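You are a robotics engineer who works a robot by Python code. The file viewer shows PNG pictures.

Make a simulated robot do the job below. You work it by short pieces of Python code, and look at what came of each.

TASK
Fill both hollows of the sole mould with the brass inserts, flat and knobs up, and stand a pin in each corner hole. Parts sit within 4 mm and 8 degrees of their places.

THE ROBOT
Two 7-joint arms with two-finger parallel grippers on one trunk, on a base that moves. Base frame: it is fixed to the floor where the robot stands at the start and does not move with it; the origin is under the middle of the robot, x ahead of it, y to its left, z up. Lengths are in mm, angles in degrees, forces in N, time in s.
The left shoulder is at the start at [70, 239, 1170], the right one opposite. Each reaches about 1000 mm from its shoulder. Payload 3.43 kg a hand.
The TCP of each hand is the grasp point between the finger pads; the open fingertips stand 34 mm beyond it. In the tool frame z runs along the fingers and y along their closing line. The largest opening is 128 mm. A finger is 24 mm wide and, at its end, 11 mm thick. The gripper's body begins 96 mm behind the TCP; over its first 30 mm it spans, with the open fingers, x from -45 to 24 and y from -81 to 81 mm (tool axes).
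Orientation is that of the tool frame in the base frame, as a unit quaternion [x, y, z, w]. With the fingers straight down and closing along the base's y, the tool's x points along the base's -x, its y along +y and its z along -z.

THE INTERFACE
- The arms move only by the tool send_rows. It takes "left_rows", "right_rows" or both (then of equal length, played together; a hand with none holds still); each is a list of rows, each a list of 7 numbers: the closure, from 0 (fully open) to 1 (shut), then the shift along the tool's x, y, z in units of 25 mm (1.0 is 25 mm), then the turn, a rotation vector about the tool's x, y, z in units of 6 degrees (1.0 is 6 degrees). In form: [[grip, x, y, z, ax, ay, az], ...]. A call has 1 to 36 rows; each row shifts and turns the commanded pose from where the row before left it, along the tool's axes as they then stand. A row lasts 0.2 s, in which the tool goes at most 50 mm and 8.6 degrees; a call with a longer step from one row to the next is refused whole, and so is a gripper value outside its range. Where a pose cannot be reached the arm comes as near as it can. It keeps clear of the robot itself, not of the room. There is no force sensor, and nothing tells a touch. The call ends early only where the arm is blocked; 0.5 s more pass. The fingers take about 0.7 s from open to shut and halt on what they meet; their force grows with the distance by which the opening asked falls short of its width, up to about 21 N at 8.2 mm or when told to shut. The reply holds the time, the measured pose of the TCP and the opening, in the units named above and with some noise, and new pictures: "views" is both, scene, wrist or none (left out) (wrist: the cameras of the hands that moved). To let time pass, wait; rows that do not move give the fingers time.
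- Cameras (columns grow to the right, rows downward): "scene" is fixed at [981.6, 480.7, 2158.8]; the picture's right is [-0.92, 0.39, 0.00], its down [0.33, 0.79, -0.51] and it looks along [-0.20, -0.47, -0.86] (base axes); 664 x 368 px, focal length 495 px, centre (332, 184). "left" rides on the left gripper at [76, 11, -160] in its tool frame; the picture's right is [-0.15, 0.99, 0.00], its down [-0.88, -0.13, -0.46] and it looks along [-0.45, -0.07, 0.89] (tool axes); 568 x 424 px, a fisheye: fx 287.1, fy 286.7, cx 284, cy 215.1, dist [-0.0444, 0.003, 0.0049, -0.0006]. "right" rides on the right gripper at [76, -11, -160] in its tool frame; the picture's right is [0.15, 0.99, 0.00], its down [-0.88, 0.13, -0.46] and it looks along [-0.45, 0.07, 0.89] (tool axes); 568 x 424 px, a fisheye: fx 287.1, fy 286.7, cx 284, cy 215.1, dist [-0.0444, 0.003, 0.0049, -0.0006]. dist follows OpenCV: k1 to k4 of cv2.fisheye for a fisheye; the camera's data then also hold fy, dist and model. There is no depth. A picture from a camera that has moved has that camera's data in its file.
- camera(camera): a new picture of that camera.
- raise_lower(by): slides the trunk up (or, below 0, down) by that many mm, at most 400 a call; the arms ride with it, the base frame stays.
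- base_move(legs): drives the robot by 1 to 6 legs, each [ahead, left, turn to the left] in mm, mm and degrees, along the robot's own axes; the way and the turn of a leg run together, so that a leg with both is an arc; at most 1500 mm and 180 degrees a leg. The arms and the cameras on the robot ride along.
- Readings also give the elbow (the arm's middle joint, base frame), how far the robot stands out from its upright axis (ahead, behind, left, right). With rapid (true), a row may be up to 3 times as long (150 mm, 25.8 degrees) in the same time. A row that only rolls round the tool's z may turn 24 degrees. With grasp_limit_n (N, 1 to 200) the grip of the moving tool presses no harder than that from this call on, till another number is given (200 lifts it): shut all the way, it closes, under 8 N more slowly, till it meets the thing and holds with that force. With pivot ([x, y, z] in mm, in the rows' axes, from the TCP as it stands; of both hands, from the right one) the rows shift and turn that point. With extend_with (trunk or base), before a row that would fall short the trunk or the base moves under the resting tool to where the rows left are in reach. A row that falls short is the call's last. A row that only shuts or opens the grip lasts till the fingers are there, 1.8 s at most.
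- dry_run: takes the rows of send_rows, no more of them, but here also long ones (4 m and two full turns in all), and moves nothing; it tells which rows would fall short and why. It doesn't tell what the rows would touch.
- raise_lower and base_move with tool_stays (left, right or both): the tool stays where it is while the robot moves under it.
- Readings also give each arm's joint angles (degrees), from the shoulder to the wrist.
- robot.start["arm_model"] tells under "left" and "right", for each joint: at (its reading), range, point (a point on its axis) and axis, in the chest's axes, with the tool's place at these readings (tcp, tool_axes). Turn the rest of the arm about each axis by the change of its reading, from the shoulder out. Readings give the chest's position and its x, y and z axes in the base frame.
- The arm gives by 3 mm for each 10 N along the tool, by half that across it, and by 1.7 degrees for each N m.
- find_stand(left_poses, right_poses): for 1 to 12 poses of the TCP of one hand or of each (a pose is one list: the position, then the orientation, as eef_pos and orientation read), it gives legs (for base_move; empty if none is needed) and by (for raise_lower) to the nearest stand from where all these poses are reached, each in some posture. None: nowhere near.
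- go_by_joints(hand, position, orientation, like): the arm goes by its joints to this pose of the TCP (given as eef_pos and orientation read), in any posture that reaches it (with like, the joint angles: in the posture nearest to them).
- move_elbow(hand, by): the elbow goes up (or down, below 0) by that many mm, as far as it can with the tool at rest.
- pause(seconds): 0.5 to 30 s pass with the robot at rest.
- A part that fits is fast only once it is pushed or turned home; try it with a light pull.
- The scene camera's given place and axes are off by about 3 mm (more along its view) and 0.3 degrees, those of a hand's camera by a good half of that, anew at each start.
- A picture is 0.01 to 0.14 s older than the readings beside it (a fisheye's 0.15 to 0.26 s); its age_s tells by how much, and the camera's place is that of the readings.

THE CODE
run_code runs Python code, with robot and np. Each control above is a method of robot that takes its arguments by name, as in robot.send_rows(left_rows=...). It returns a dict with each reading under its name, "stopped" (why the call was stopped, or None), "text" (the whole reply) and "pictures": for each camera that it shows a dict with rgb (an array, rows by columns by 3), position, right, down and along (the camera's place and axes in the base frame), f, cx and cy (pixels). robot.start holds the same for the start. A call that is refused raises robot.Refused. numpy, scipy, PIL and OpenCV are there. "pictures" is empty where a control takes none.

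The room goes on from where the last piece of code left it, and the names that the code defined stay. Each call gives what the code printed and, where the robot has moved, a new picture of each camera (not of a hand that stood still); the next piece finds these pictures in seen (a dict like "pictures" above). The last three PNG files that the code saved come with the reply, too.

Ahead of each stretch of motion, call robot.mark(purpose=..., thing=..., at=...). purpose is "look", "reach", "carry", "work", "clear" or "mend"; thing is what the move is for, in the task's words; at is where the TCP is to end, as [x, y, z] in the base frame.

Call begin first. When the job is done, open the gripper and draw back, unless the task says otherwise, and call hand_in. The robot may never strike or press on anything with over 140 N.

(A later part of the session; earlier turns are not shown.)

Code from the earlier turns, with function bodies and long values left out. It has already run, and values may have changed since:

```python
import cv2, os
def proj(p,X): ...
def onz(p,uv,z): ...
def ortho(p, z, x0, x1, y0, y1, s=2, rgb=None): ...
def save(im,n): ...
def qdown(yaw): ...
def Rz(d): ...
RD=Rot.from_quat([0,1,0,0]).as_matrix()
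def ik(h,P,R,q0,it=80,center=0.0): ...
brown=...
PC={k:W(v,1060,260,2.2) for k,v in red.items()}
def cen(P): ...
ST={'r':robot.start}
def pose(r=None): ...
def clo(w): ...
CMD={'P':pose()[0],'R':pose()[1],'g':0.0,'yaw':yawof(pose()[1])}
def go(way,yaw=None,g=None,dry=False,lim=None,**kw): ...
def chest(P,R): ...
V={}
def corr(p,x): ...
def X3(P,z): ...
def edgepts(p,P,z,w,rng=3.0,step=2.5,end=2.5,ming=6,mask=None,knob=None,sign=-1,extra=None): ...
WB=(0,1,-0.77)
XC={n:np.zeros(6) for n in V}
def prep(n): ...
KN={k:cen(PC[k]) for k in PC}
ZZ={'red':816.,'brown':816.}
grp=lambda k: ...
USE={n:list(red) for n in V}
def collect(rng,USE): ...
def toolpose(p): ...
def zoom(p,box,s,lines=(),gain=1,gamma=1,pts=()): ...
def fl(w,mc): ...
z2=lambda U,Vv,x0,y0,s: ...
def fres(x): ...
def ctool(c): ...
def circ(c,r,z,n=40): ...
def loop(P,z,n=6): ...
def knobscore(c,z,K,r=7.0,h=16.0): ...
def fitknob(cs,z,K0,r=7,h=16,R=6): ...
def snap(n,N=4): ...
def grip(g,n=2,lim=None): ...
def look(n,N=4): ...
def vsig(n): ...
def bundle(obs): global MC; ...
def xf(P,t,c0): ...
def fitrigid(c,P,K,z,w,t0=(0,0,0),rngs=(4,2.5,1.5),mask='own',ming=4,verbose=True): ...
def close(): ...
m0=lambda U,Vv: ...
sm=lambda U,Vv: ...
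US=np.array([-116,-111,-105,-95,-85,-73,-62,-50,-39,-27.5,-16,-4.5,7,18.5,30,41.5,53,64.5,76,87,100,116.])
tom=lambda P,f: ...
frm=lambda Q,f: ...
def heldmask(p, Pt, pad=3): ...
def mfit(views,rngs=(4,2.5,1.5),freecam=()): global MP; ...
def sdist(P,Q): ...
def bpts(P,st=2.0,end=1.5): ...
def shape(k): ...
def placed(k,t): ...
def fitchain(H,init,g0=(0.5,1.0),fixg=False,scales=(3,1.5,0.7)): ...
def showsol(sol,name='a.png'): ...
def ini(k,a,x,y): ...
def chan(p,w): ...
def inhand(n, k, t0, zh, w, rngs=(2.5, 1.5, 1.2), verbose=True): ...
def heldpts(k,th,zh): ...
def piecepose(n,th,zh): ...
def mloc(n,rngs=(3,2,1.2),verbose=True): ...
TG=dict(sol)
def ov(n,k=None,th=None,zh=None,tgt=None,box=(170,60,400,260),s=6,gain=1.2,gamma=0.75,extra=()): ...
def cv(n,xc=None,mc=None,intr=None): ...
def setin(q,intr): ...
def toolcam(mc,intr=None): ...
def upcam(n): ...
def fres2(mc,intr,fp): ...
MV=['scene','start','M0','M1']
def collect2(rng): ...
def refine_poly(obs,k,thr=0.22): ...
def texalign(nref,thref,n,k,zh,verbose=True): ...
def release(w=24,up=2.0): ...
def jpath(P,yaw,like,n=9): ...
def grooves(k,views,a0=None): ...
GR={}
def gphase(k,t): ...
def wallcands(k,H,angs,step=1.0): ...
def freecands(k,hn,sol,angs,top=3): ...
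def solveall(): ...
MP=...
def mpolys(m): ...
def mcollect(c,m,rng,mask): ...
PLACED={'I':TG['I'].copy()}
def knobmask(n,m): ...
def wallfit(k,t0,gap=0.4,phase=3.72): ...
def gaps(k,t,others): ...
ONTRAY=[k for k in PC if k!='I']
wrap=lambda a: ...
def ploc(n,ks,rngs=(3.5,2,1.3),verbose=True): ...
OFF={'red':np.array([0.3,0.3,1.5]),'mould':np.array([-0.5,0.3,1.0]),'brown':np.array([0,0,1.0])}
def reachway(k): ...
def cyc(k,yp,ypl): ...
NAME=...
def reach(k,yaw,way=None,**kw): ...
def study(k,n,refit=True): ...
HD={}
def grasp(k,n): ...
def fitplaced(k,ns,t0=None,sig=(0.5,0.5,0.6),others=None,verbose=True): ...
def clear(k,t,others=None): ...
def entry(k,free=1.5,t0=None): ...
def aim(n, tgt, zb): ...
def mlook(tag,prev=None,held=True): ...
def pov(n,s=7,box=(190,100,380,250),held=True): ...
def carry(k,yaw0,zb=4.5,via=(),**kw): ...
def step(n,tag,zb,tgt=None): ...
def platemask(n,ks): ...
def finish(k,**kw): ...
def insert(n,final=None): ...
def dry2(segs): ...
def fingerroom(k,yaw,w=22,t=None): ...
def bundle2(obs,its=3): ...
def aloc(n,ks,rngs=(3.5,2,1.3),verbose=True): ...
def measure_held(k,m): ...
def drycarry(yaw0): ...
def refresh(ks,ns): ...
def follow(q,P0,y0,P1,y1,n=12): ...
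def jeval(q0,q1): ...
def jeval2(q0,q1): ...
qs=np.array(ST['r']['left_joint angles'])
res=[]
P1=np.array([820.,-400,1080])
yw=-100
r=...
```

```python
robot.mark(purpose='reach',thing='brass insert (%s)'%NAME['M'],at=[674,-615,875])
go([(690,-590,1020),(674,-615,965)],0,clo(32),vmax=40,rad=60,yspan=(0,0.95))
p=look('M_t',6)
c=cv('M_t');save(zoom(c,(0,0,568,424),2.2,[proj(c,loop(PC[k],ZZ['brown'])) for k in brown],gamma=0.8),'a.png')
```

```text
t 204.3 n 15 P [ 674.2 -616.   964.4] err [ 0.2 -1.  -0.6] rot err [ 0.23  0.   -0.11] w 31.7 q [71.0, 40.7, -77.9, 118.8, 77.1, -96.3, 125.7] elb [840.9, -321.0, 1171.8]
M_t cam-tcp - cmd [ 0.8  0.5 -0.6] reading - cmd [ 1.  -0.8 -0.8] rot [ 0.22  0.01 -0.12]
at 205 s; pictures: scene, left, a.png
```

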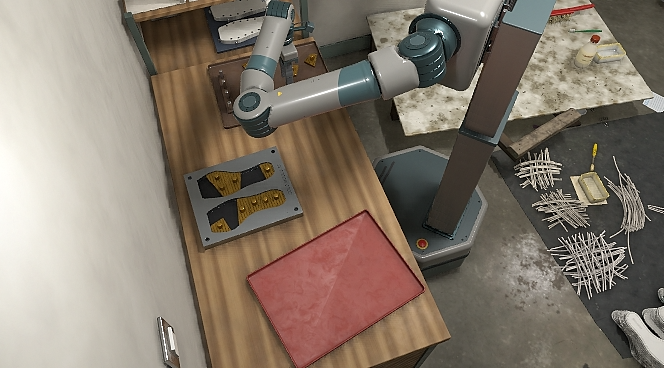

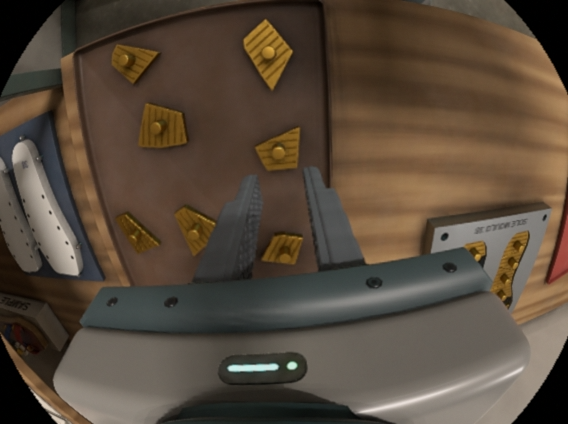

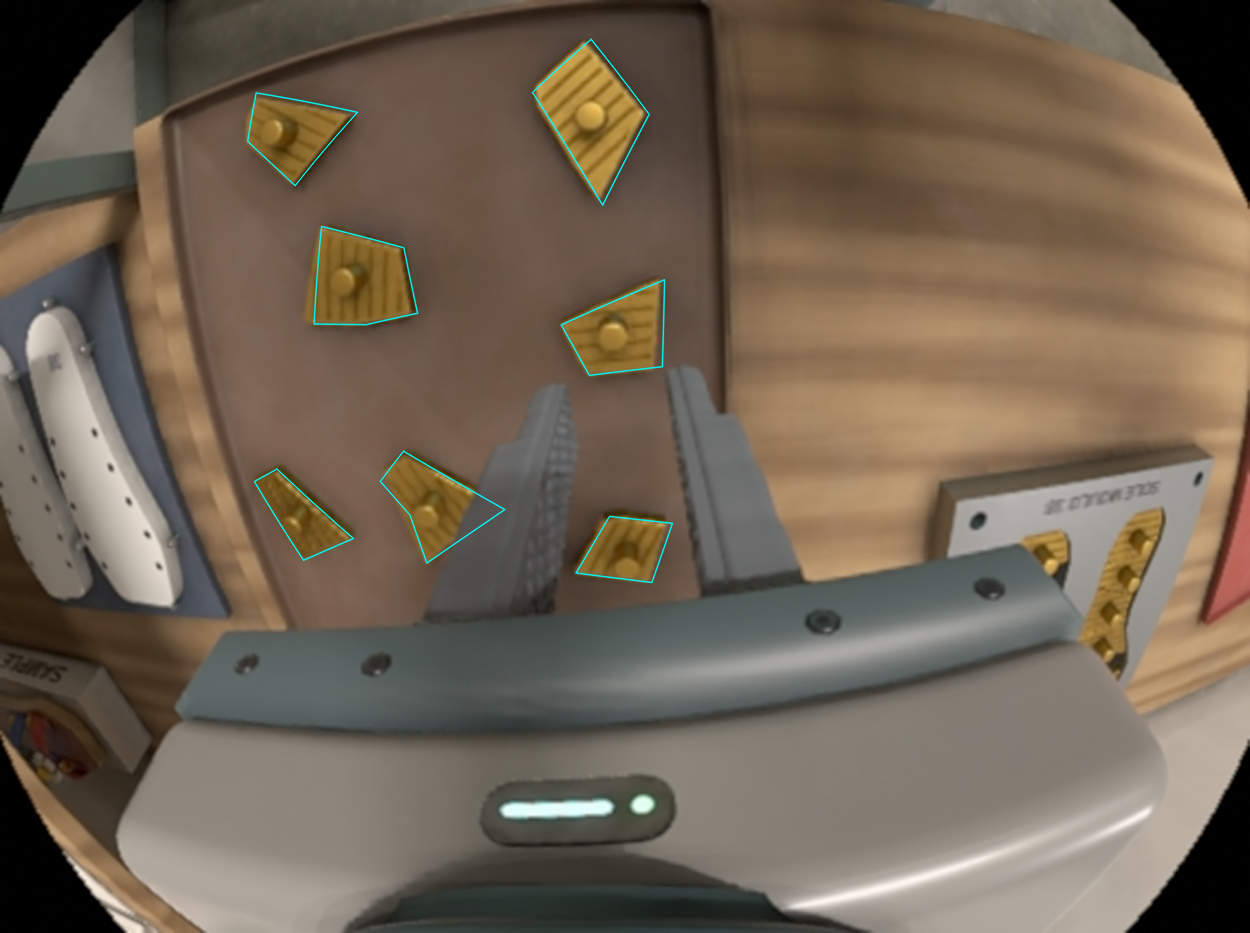

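```python
print(USE['scene'],USE['start'], [n for n in V if n.startswith('R_') or n.startswith('scene')])
USE['M_t']=list(brown)
for rng in(4,3,2):
    obs=collect2(rng if rng<3 else 2);
    # wider search only for the brown pieces in the new view
    obs=[o for o in obs if o[0]!='M_t']
    c=cv('M_t')
    for k in brown:
        E=edgepts(c,PC[k],ZZ['brown'],WB,rng=rng,mask=V['M_t']['mask'],knob=KN[k],ming=4,end=2)
        if len(E): obs.append(('M_t',k,E))
    bundle2(obs,2)
print(XC['M_t'].round(2))
def tiles(n,ks,s=5,R=50,z=None,gamma=0.7):
    c=cv(n);T=[]
    for k in ks:
        z_=ZZ[grp(k)] if z is None else z;x,y=KN[k];im=ortho(c,z_,x-R,x+R,y-R,y+R,s);im=(255*(np.clip(im,0,255)/255)**gamma).astype(np.uint8).copy()
        f=lambda P:np.round(np.c_[(y+R-P[:,1])*s-.5,(x+R-P[:,0])*s-.5]*16).astype(np.int32)
        cv2.polylines(im,[f(PC[k])],True,(0,255,255),1,cv2.LINE_AA,4)
        for i,q in enumerate(f(PC[k])//16): cv2.putText(im,str(i),tuple(q.tolist()),0,0.5,(255,255,255),1)
        cv2.putText(im,k+' '+n,(5,20),0,0.6,(255,255,255),2);T.append(im)
    return T
def sheet(T,nc=4):
    T=list(T)+[np.zeros_like(T[0])]*(-len(T)%nc);return np.vstack([np.hstack(T[i:i+nc]) for i in range(0,len(T),nc)])
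save(sheet(tiles('M_t',brown,4)),'a.png')
```

```text
['A', 'B', 'C', 'D', 'E', 'F', 'G', 'H', 'I'] ['A', 'B', 'C', 'D', 'E', 'F', 'G', 'H', 'I'] ['scene', 'R_1', 'R_2', 'R_0']
cost 615 n 12883 z [832.56 832.9  847.07] +- [0.81 1.97 0.82] rel 0.24 MC [-0.55  1.18 -0.87 -0.05 -0.22 -0.11] IN [1.2  0.28 0.47]
cost 596 n 12885 z [832.55 833.57 847.07] +- [0.81 1.99 0.82] rel 0.24 MC [-0.55  1.17 -0.86 -0.05 -0.22 -0.11] IN [1.19 0.28 0.46]
cost 594 n 12885 z [832.56 833.96 847.07] +- [0.81 1.99 0.82] rel 0.24 MC [-0.55  1.17 -0.86 -0.05 -0.22 -0.11] IN [1.18 0.28 0.46]
[ 0.19  0.19 -0.    0.01 -0.01  0.01]
at 205 s; pictures: a.png
```

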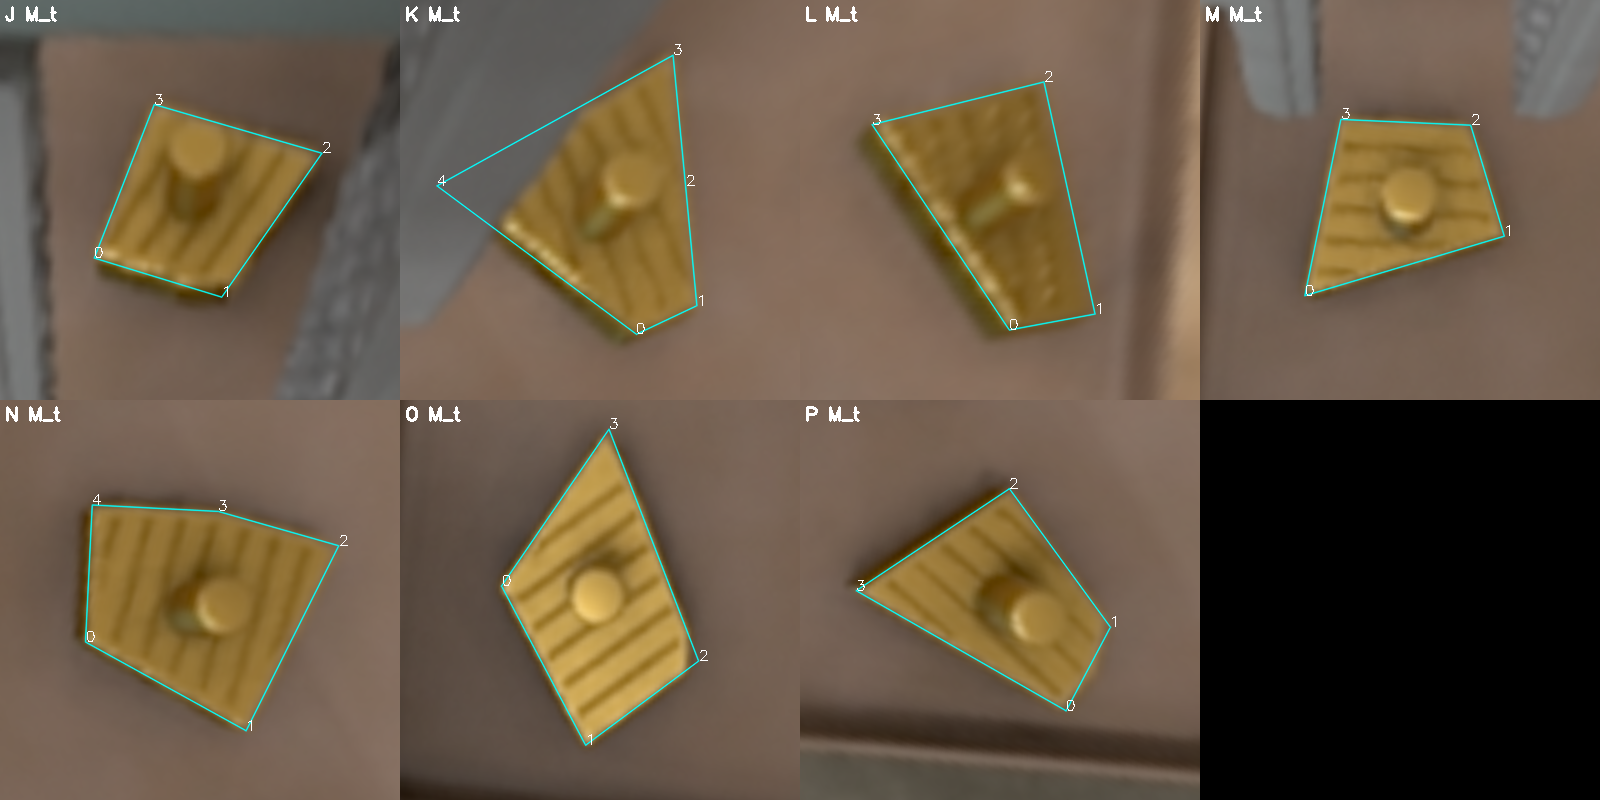

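```python
PC['K']=np.delete(PC['K'],2,0)
def tp(k,u,v,s=4,R=50): return np.array([KN[k][0]+R-v/s,KN[k][1]+R-u/s])
PC['O']=np.array([PC['O'][0],PC['O'][1],tp('O',286,270),tp('O',284,222),PC['O'][3]])
PC['P']=np.array([PC['P'][0],tp('P',296,272),tp('P',307,224),PC['P'][2],PC['P'][3]])
z0=ZZ['brown'];c=cv('M_t')
for k in brown: PC[k]=onz(c,proj(c,X3(PC[k],z0)),ZZ['red'])[:,:2];KN[k]=cen(PC[k])
ZZ['brown']=ZZ['red']
for k in brown:
    K_,sc=fitknob([c],ZZ['brown'],KN[k],6.8,16,5);print(k,K_.round(1),(K_-KN[k]).round(1),round(sc,1),np.round(grooves(k,['M_t']),2) if k in'MNOPJ' else '')
n=reach('M',0,way=[np.r_[KN['M'],ZZ['brown']+72]-OFF['brown']])
```

```text
J [ 796.6 -629.7] [1. 2.] 0.5 [56.4  -2.91  0.05]
K [ 750.2 -731.8] [-3.2 -1.6] 0.1 
L [ 745.1 -818.5] [-2.8  4.6] 0.5 
M [ 670.6 -617.8] [-2.9 -1.6] 0.7 [177.2    3.02   0.05]
N [ 619.6 -739.2] [-2.6  1.9] 0.6 [74.8   1.66  0.05]
O [ 569.6 -612.2] [2.7 0.7] 0.4 [36.1   3.59  0.08]
P [ 534.8 -761.5] [-0.5 -0.3] 0.7 [137.6   -0.86   0.05]
t 206.0 n 3 P [ 674.4 -615.4  903. ] err [ 0.9  0.8 -0.6] rot err [ 0.23 -0.11 -0.11] w 31.7 q [65.5, 40.2, -80.5, 115.8, 70.4, -92.1, 123.6] elb [833.1, -319.1, 1139.0]
M_h cam-tcp - cmd [ 0.3  1.4 -0.4] reading - cmd [ 0.8  1.  -0.7] rot [ 0.19  0.09 -0.16]
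 ploc M_h [ 0.17 -0.55 -0.59 -0.01 -0.11  0.03] n 333 mad 0.1 ['J', 'K', 'L', 'M', 'N', 'O', 'P']
at 207 s; pictures: scene, left
```

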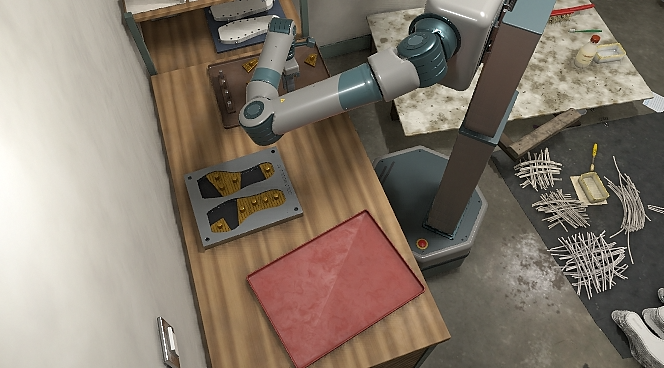

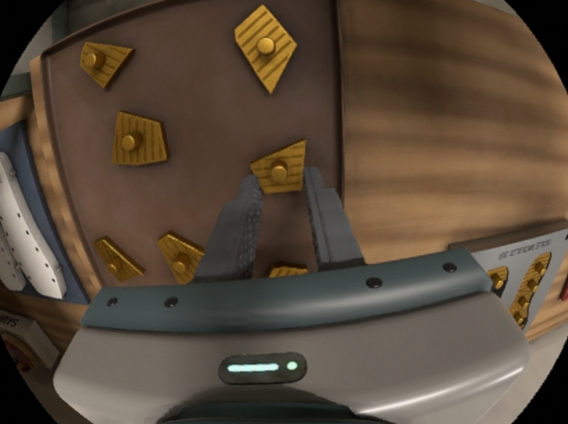

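```python
MV+=['M_t','M_h'] if 'M_t' not in MV else []
n='M_h'
study('M',n)
print(GR['M'],ZZ,XC['M_t'].round(2),XC['M_h'].round(2))
save(sheet(tiles('M_h',brown,4)),'b.png')
```

```text
cost 603 n 13469 z [832.51 832.98 846.91] +- [0.81 1.49 0.81] rel 0.23 MC [-0.53  1.2  -0.9  -0.06 -0.21 -0.1 ] IN [1.21 0.33 0.42]
M edge 1 len 29 bend 0.75 at 16.5 0.17
cost 581 n 13472 z [832.49 833.24 846.87] +- [0.81 1.49 0.81] rel 0.23 MC [-0.53  1.21 -0.91 -0.07 -0.21 -0.1 ] IN [1.22 0.36 0.4 ]
knob [ 670.85 -617.41] [-2.8 -1.6] ['M_t', 'M_h']
M [1034.77 -393.74    1.55] wall gap [0.26 0.37 0.44 0.47] (np.float64(3.9), np.float64(0.03))
{'C': [0.51, 0.55, 1.48], 'H': [0.85, 0.91, 0.96]}
(np.float64(176.9), np.float64(0.532047798623152), np.float64(0.056811685015406954)) {'red': np.float64(832.489549198551), 'brown': np.float64(833.2443389798112)} [ 0.37  0.59  0.5   0.01 -0.02 -0.05] [ 0.55 -0.25  0.01  0.01 -0.06 -0.02]
at 207 s; pictures: a.png, b.png
```

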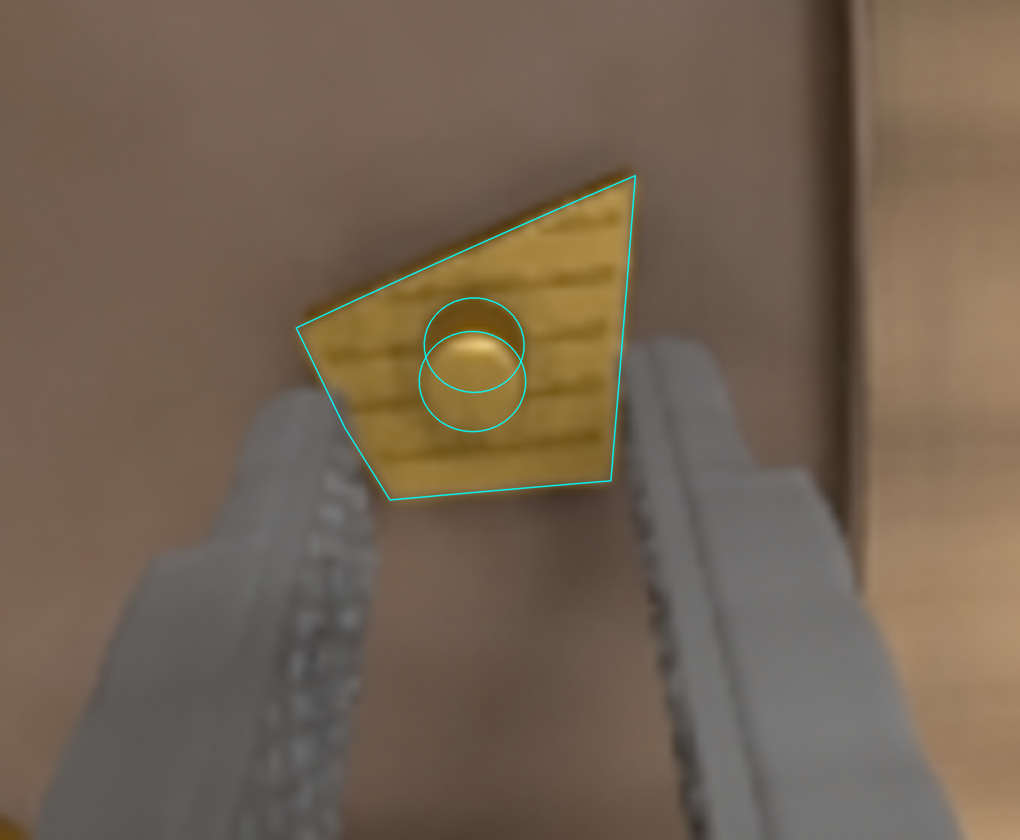

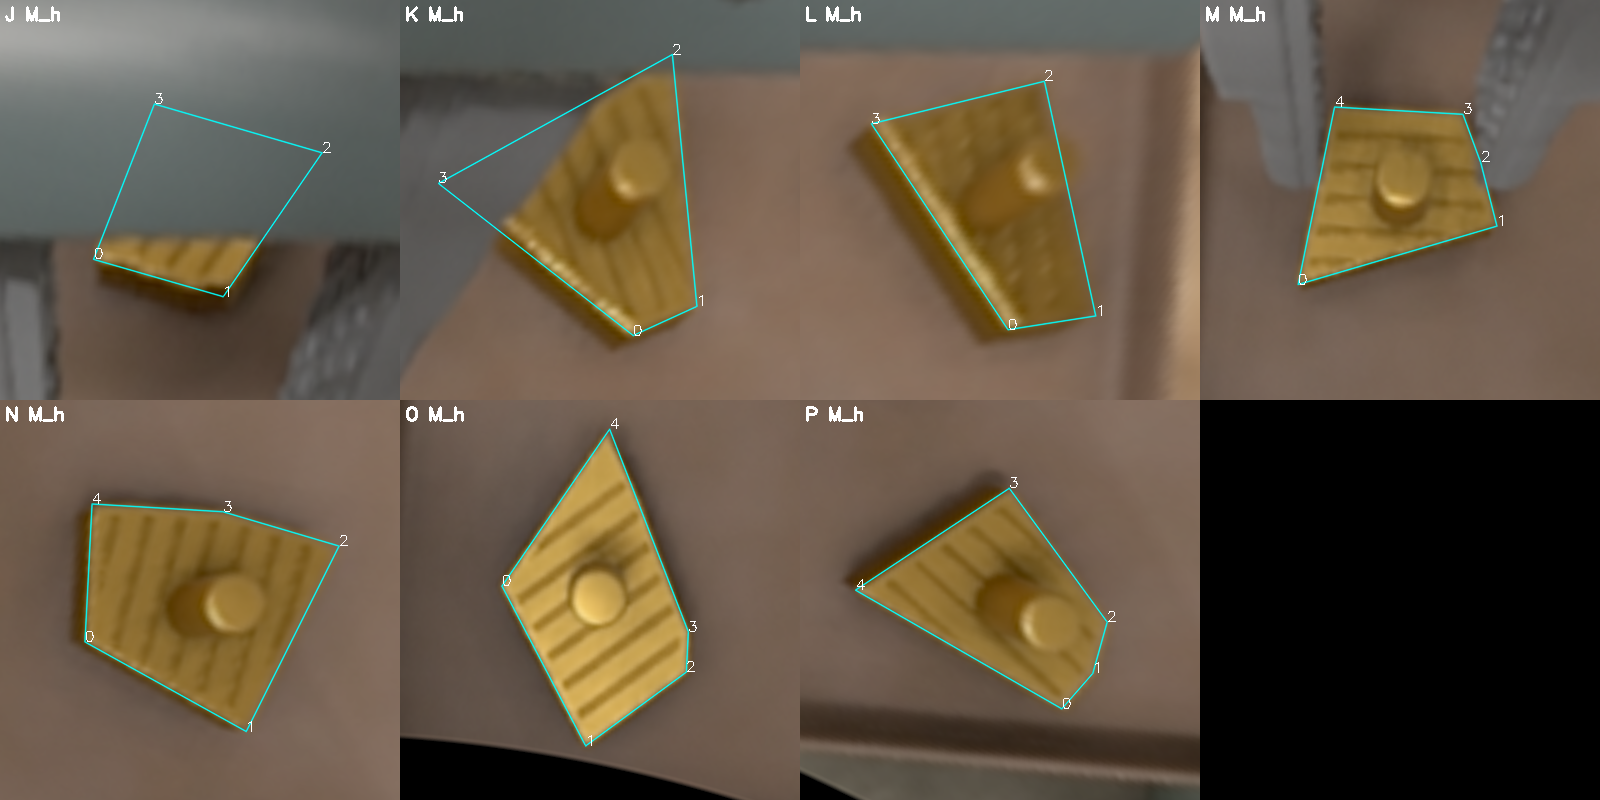

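```python
print([(y,fingerroom('M',y,21)) for y in range(-90,90,15)])
ZG=41.6
grasp('M','M_h')
```

```text
[(-90, (0.9, 9.6)), (-75, (-1.3, 8.6)), (-60, (-1.9, 6.5)), (-45, (-0.8, 8.5)), (-30, (-1.3, 13.5)), (-15, (-2.2, 17.5)), (0, (-2.0, 20.8)), (15, (-0.2, 18.2)), (30, (-1.5, 14.6)), (45, (-2.2, 9.5)), (60, (-1.9, 6.6)), (75, (-1.0, 8.0))]
off [ 1.1  1.1 -0.3] move [ -3.7  -2.4 -28.4]
t 208.0 n 4 P [ 670.4 -618.5  874.8] err [ 0.6  0.  -0.4] rot err [ 0.23  0.   -0.11] w 31.7 q [63.2, 39.4, -82.3, 113.9, 67.4, -89.6, 123.2] elb [826.6, -318.7, 1127.3]
w 13.7 None 208.7
M_g cam-tcp - cmd [1.3 1.9 0.4] reading - cmd [ 0.6 -0.2 -0.1] rot [ 0.36 -0.02 -0.18]
 aloc M_g [-0.55 -0.66  0.46  0.06 -0.01  0.04] sd z 0.17 n 275 mad 0.09 ['MO', 'K', 'L', 'N', 'O', 'P', 'M']
 aloc M_g [-0.63 -0.59  0.4   0.04 -0.02  0.05] sd z 0.19 n 256 mad 0.09 ['MO', 'K', 'L', 'N', 'O', 'P']
 rigid [-0.05 -0.21  0.16] n 23 mean 0.02 mad 0.09
before closing [  0.25  -0.69 -42.73] 0.12 tilt [-0.04 -0.41]
at 209 s; pictures: scene, left, a.png
```

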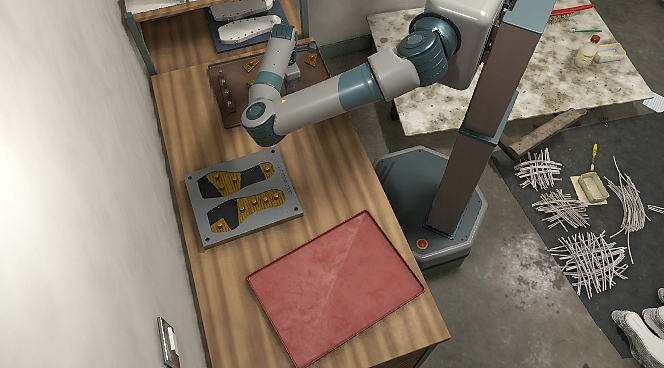

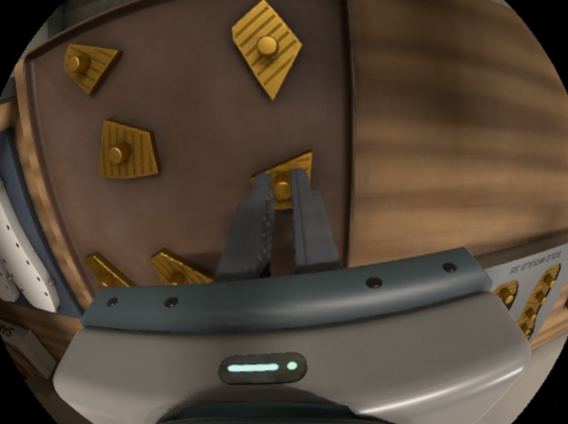

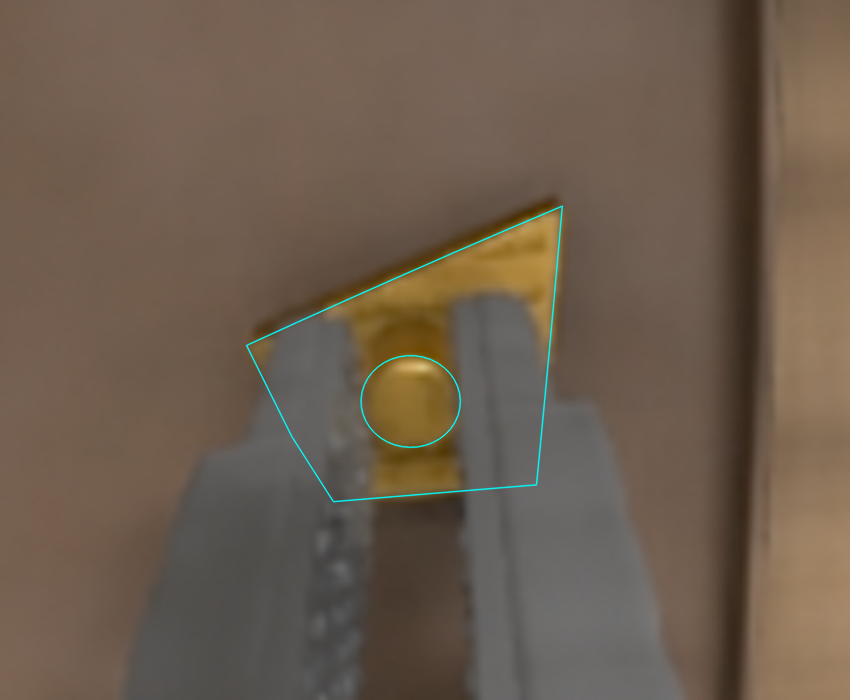

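```python
HD['entry']=entry('M');assert drycarry(2);n=carry('M',2)
```

```text
nominal [1034.77 -393.74    1.55] {'wall': 0.24, 'H': 0.85, 'C': 0.52}
  entry [1034.2  -390.8     1.16] {'wall': 0.96, 'H': 1.09, 'C': 0.97}
18 every row is in reach
t 214.3 n 18 P [1034.4 -390.   898.6] err [-0.4  0.4 -2.5] rot err [-0.    0.11 -0.32] w 13.7 q [63.0, 68.4, -74.0, 79.6, 82.1, -79.1, 61.4] elb [842.4, -116.0, 1208.9]
M_a cam-tcp - cmd [ 0.   0.9 -0.2] reading - cmd [-0.1  0.1 -2.3] rot [ 0.09  0.11 -0.18]
 mloc M_a [ 0.35  0.8  -0.78 -0.    0.07  0.01] n 378 mad 0.12
 tex M_a [ 0.25 -0.1   0.79] ncc 0.83 1656
  M_a insert error [ 0.6   1.89 -0.17] underside over rim 2.5 tilt [ 0.19 -0.08]
at 215 s; pictures: scene, left, a.png
```

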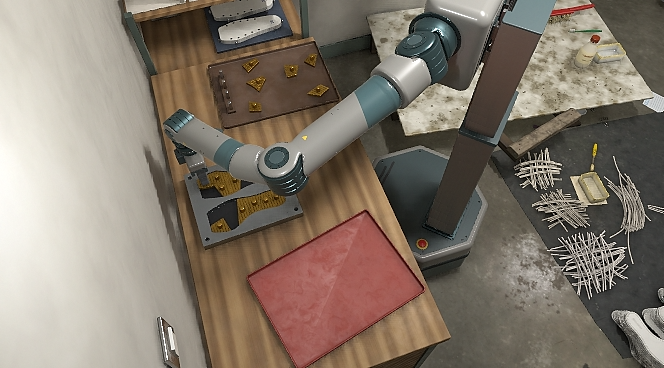

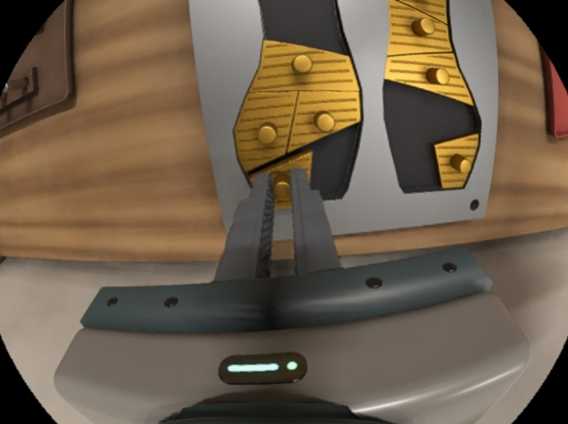

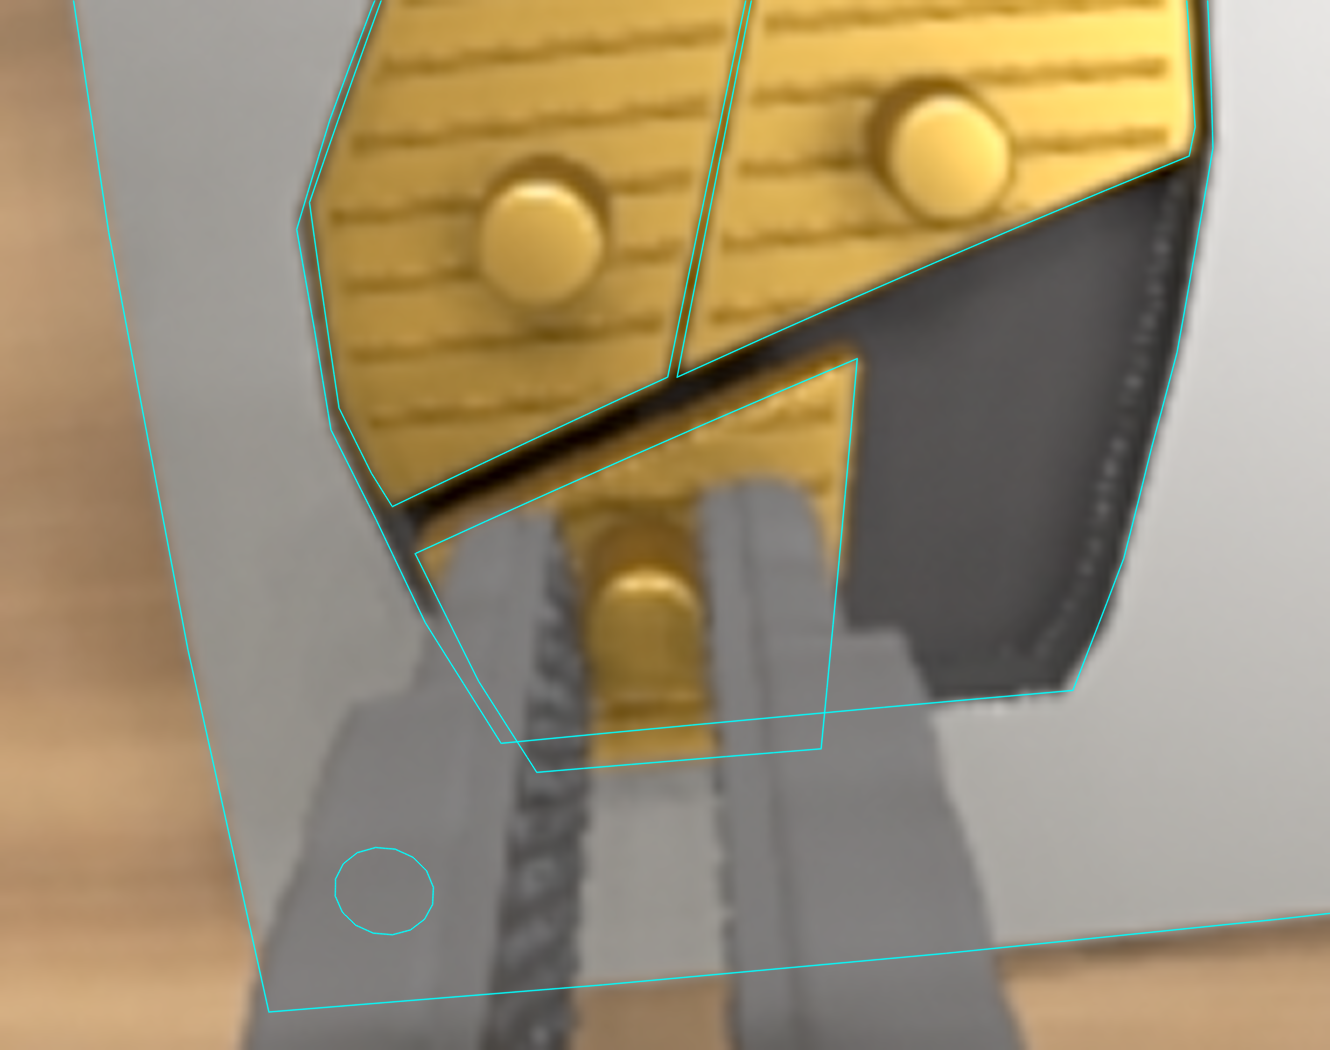

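```python
n,ok=insert(n);print(ok)
```

```text
M_a insert error [ 0.6   1.89 -0.17] underside over rim 2.5 tilt [ 0.19 -0.08]
M_b cam-tcp - cmd [0.5 0.5 0.5] reading - cmd [ 0.1 -0.2 -1. ] rot [ 0.07  0.15 -0.38]
 mloc M_b [-0.38  0.29 -0.45  0.02  0.04  0.06] n 372 mad 0.12
 tex M_b [ 0.23 -0.1   0.63] ncc 0.87 1656
  M_b insert error [-0.16 -0.7  -0.16] underside over rim -6.0 tilt [ 0.19 -0.08]
  M_b insert error [-0.73  2.25 -0.54] underside over rim -6.0 tilt [ 0.19 -0.08]
t 217.9 n 4 P [1035.1 -394.   885.1] err [0.1 0.5 1.1] rot err [ 0.11  0.23 -0.45] w 13.7 q [63.9, 67.3, -76.9, 78.1, 82.6, -77.1, 61.8] elb [843.9, -121.4, 1202.9]
M_c cam-tcp - cmd [ 0.8 -0.1  2.2] reading - cmd [0.1 0.4 1. ] rot [ 0.12  0.12 -0.46]
 mloc M_c [-0.08  0.8  -0.59  0.05  0.05  0.11] n 366 mad 0.12
 tex M_c [ 0.17 -0.18  0.44] ncc 0.87 1656
  M_c insert error [ 0.66  0.14 -0.02] underside over rim -12.1 tilt [ 0.17 -0.17]
True
at 218 s; pictures: scene, left, a.png
```

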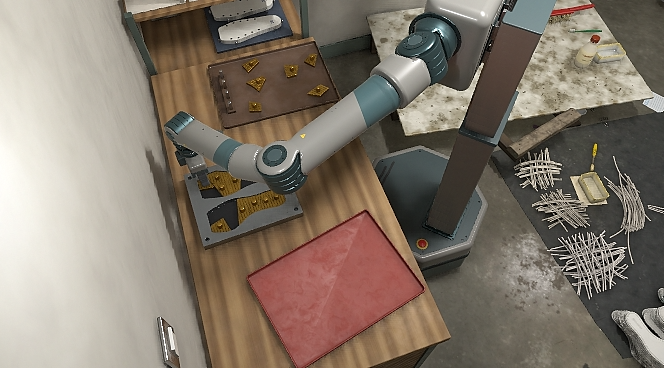

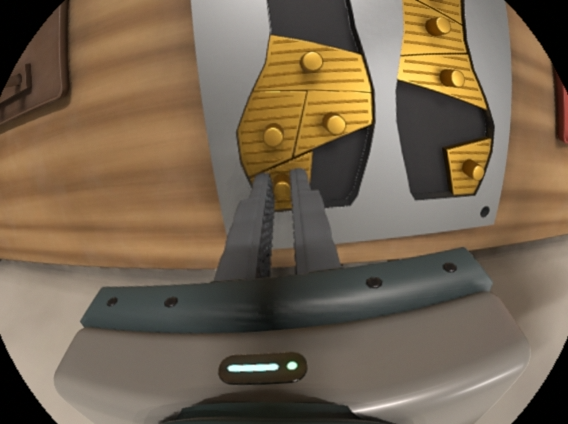

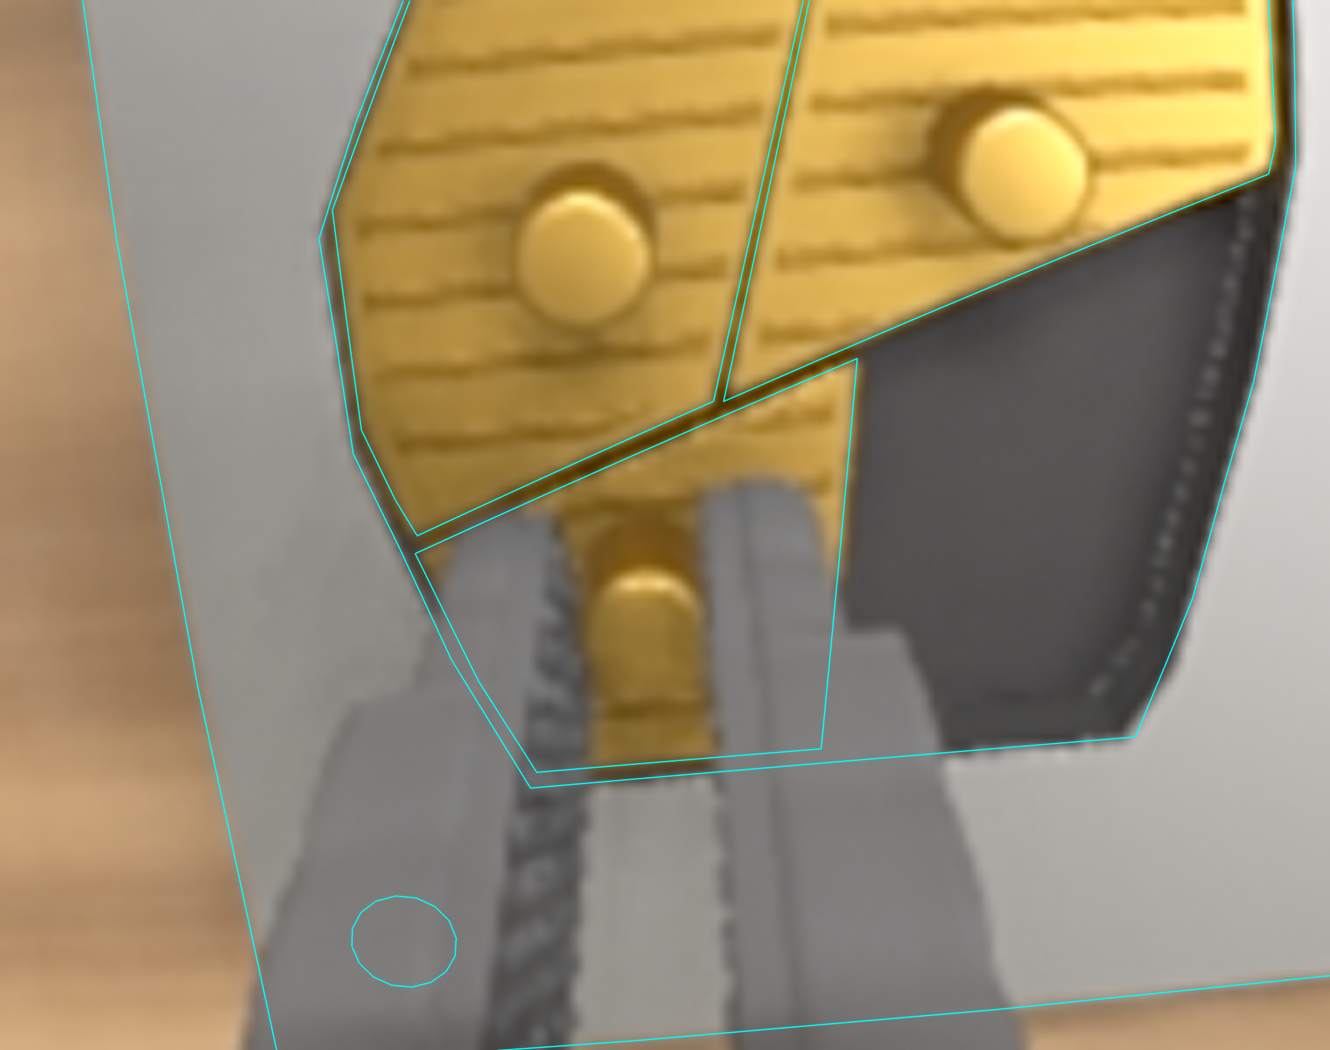

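```python
n=finish('M',w=21)
```

```text
w 20.4 None
t 220.5 n 4 P [1036.3 -395.6  937.8] err [ 1.3 -1.1 -0.2] rot err [0.11 0.23 0.01] w 20.4 q [67.5, 68.9, -74.6, 80.8, 83.0, -83.2, 63.1] elb [845.2, -116.3, 1220.3]
M_d cam-tcp - cmd [ 0.9 -0.   0.9] reading - cmd [ 1.5 -1.2  0. ] rot [ 0.2   0.05 -0.01]
 mloc M_d [ 0.73 -0.16 -1.08  0.04  0.17  0.12] n 408 mad 0.12
 placed M [1035.46 -393.38    1.38] vs [1035.43 -393.6     1.53] n 11 mad 0.13
at 221 s; pictures: scene, left, b.png
```

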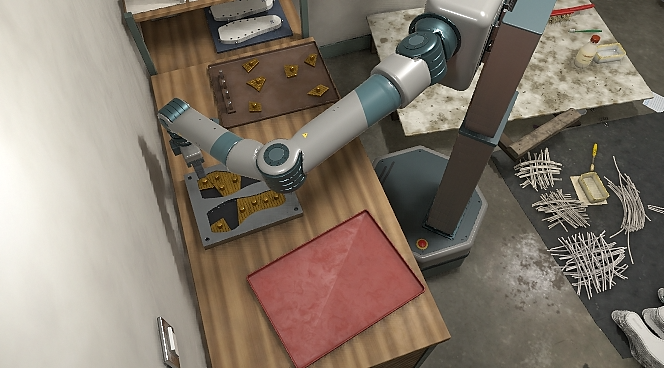

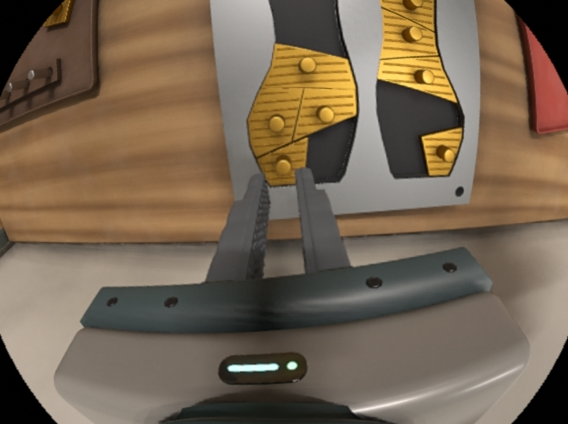

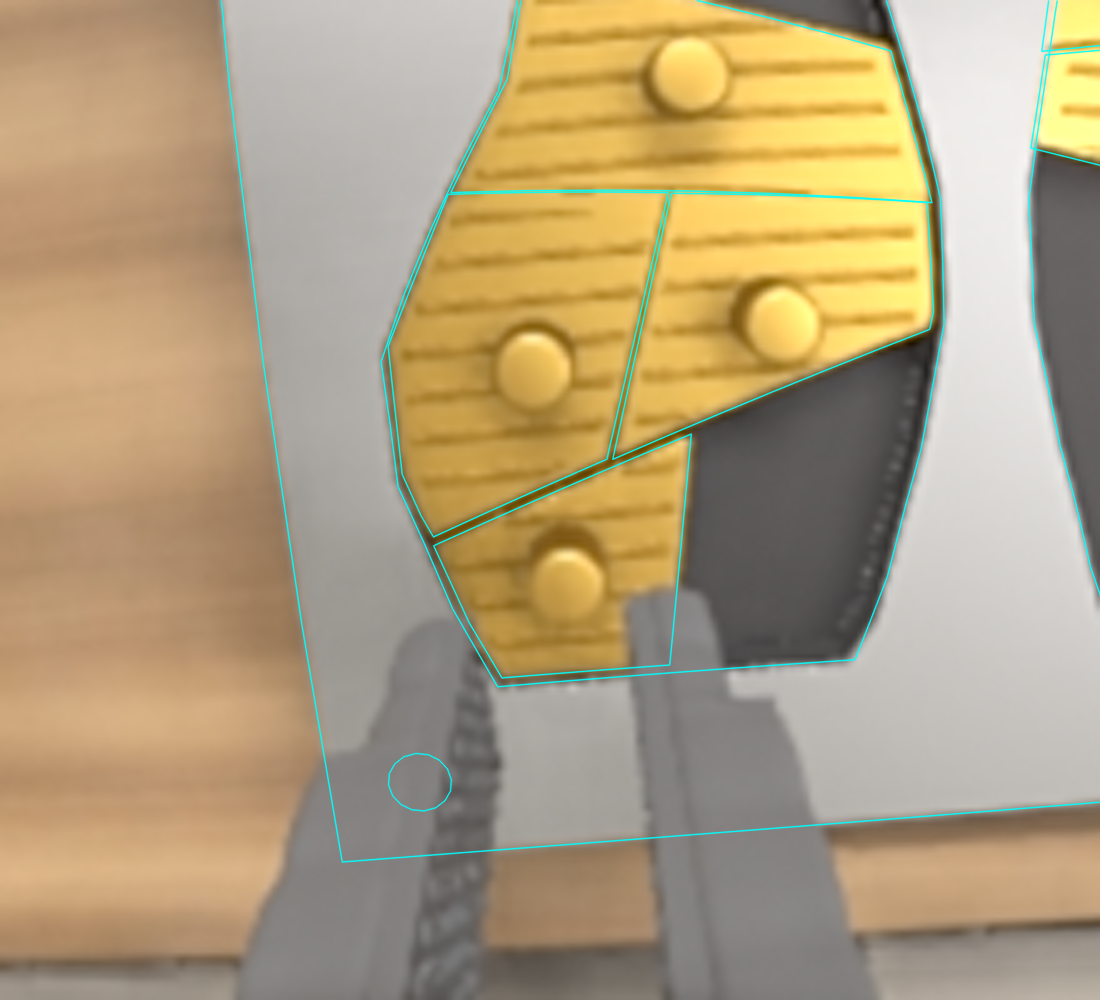

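```python
for k in 'JKLNOP':
    try: GR[k]=grooves(k,['M_t','M_h']);print(k,np.round(GR[k],2))
    except Exception as e: print(k,e)
showsol({**{k:TG[k] for k in ONTRAY},**PLACED})
```

```text
J [56.3  -2.93  0.05]
K [111.5    3.09   0.03]
L [124.2    1.56   0.03]
N [74.8   1.62  0.05]
O [36.1   3.67  0.09]
P [137.5   -0.76   0.04]
at 221 s; pictures: a.png
```

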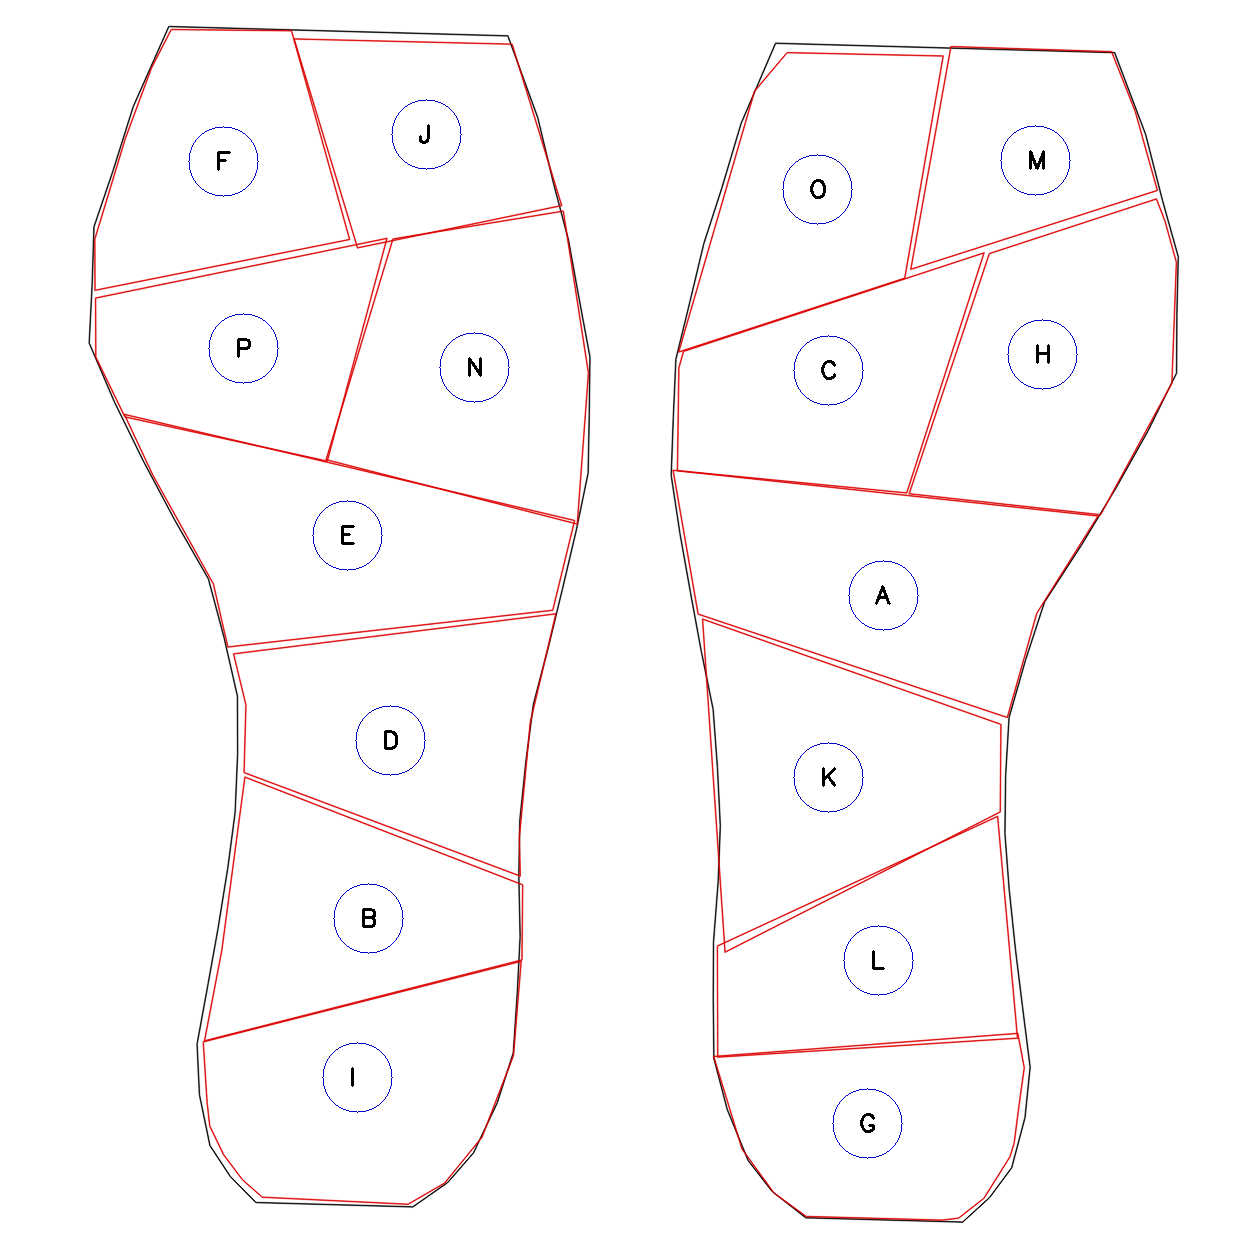

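```python
def mortho(n,x0,x1,y0,y1,s=8,z=None,polys=None,gamma=0.8):
    z=MP[3] if z is None else z;im=ortho(cv(n),z,x0,x1,y0,y1,s);im=(255*(np.clip(im,0,255)/255)**gamma).astype(np.uint8).copy()
    f=lambda P:np.round(np.c_[(y1-P[:,1])*s-.5,(x1-P[:,0])*s-.5]*16).astype(np.int32)
    for P in (polys if polys is not None else [mpolys(MP)['HL'],mpolys(MP)['HR']]): cv2.polylines(im,[f(P)],True,(0,255,255),1,cv2.LINE_AA,4)
    return im
save(np.vstack([mortho('M_c',990,1070,-420,-200,6.5),mortho('M_a',990,1070,-420,-200,6.5)]),'a.png')
print(US,MP.round(2))
```

```text
[-116.  -111.  -105.   -95.   -85.   -73.   -62.   -50.   -39.   -27.5  -16.    -4.5    7.    18.5   30.    41.5   53.    64.5   76.    87.   100.   116. ] [ 942.5  -311.38   -1.58  846.87 -117.4   117.23 -151.78  151.78  129.89   39.31   32.45   27.48   23.01   20.07   19.6    19.34   19.95   20.06   19.17   17.98   15.27   12.8    10.39    8.31
    8.41    8.59   11.1    13.55   16.81   20.35   26.78   70.71   75.96   80.21   82.59   83.34   81.46   79.78   78.17   77.01   76.83   77.19   80.19   83.64   90.73   97.32  103.43  108.78
  108.52  108.47  105.02  101.27   94.62  135.69  111.84    6.2 ]
at 221 s; pictures: a.png
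```

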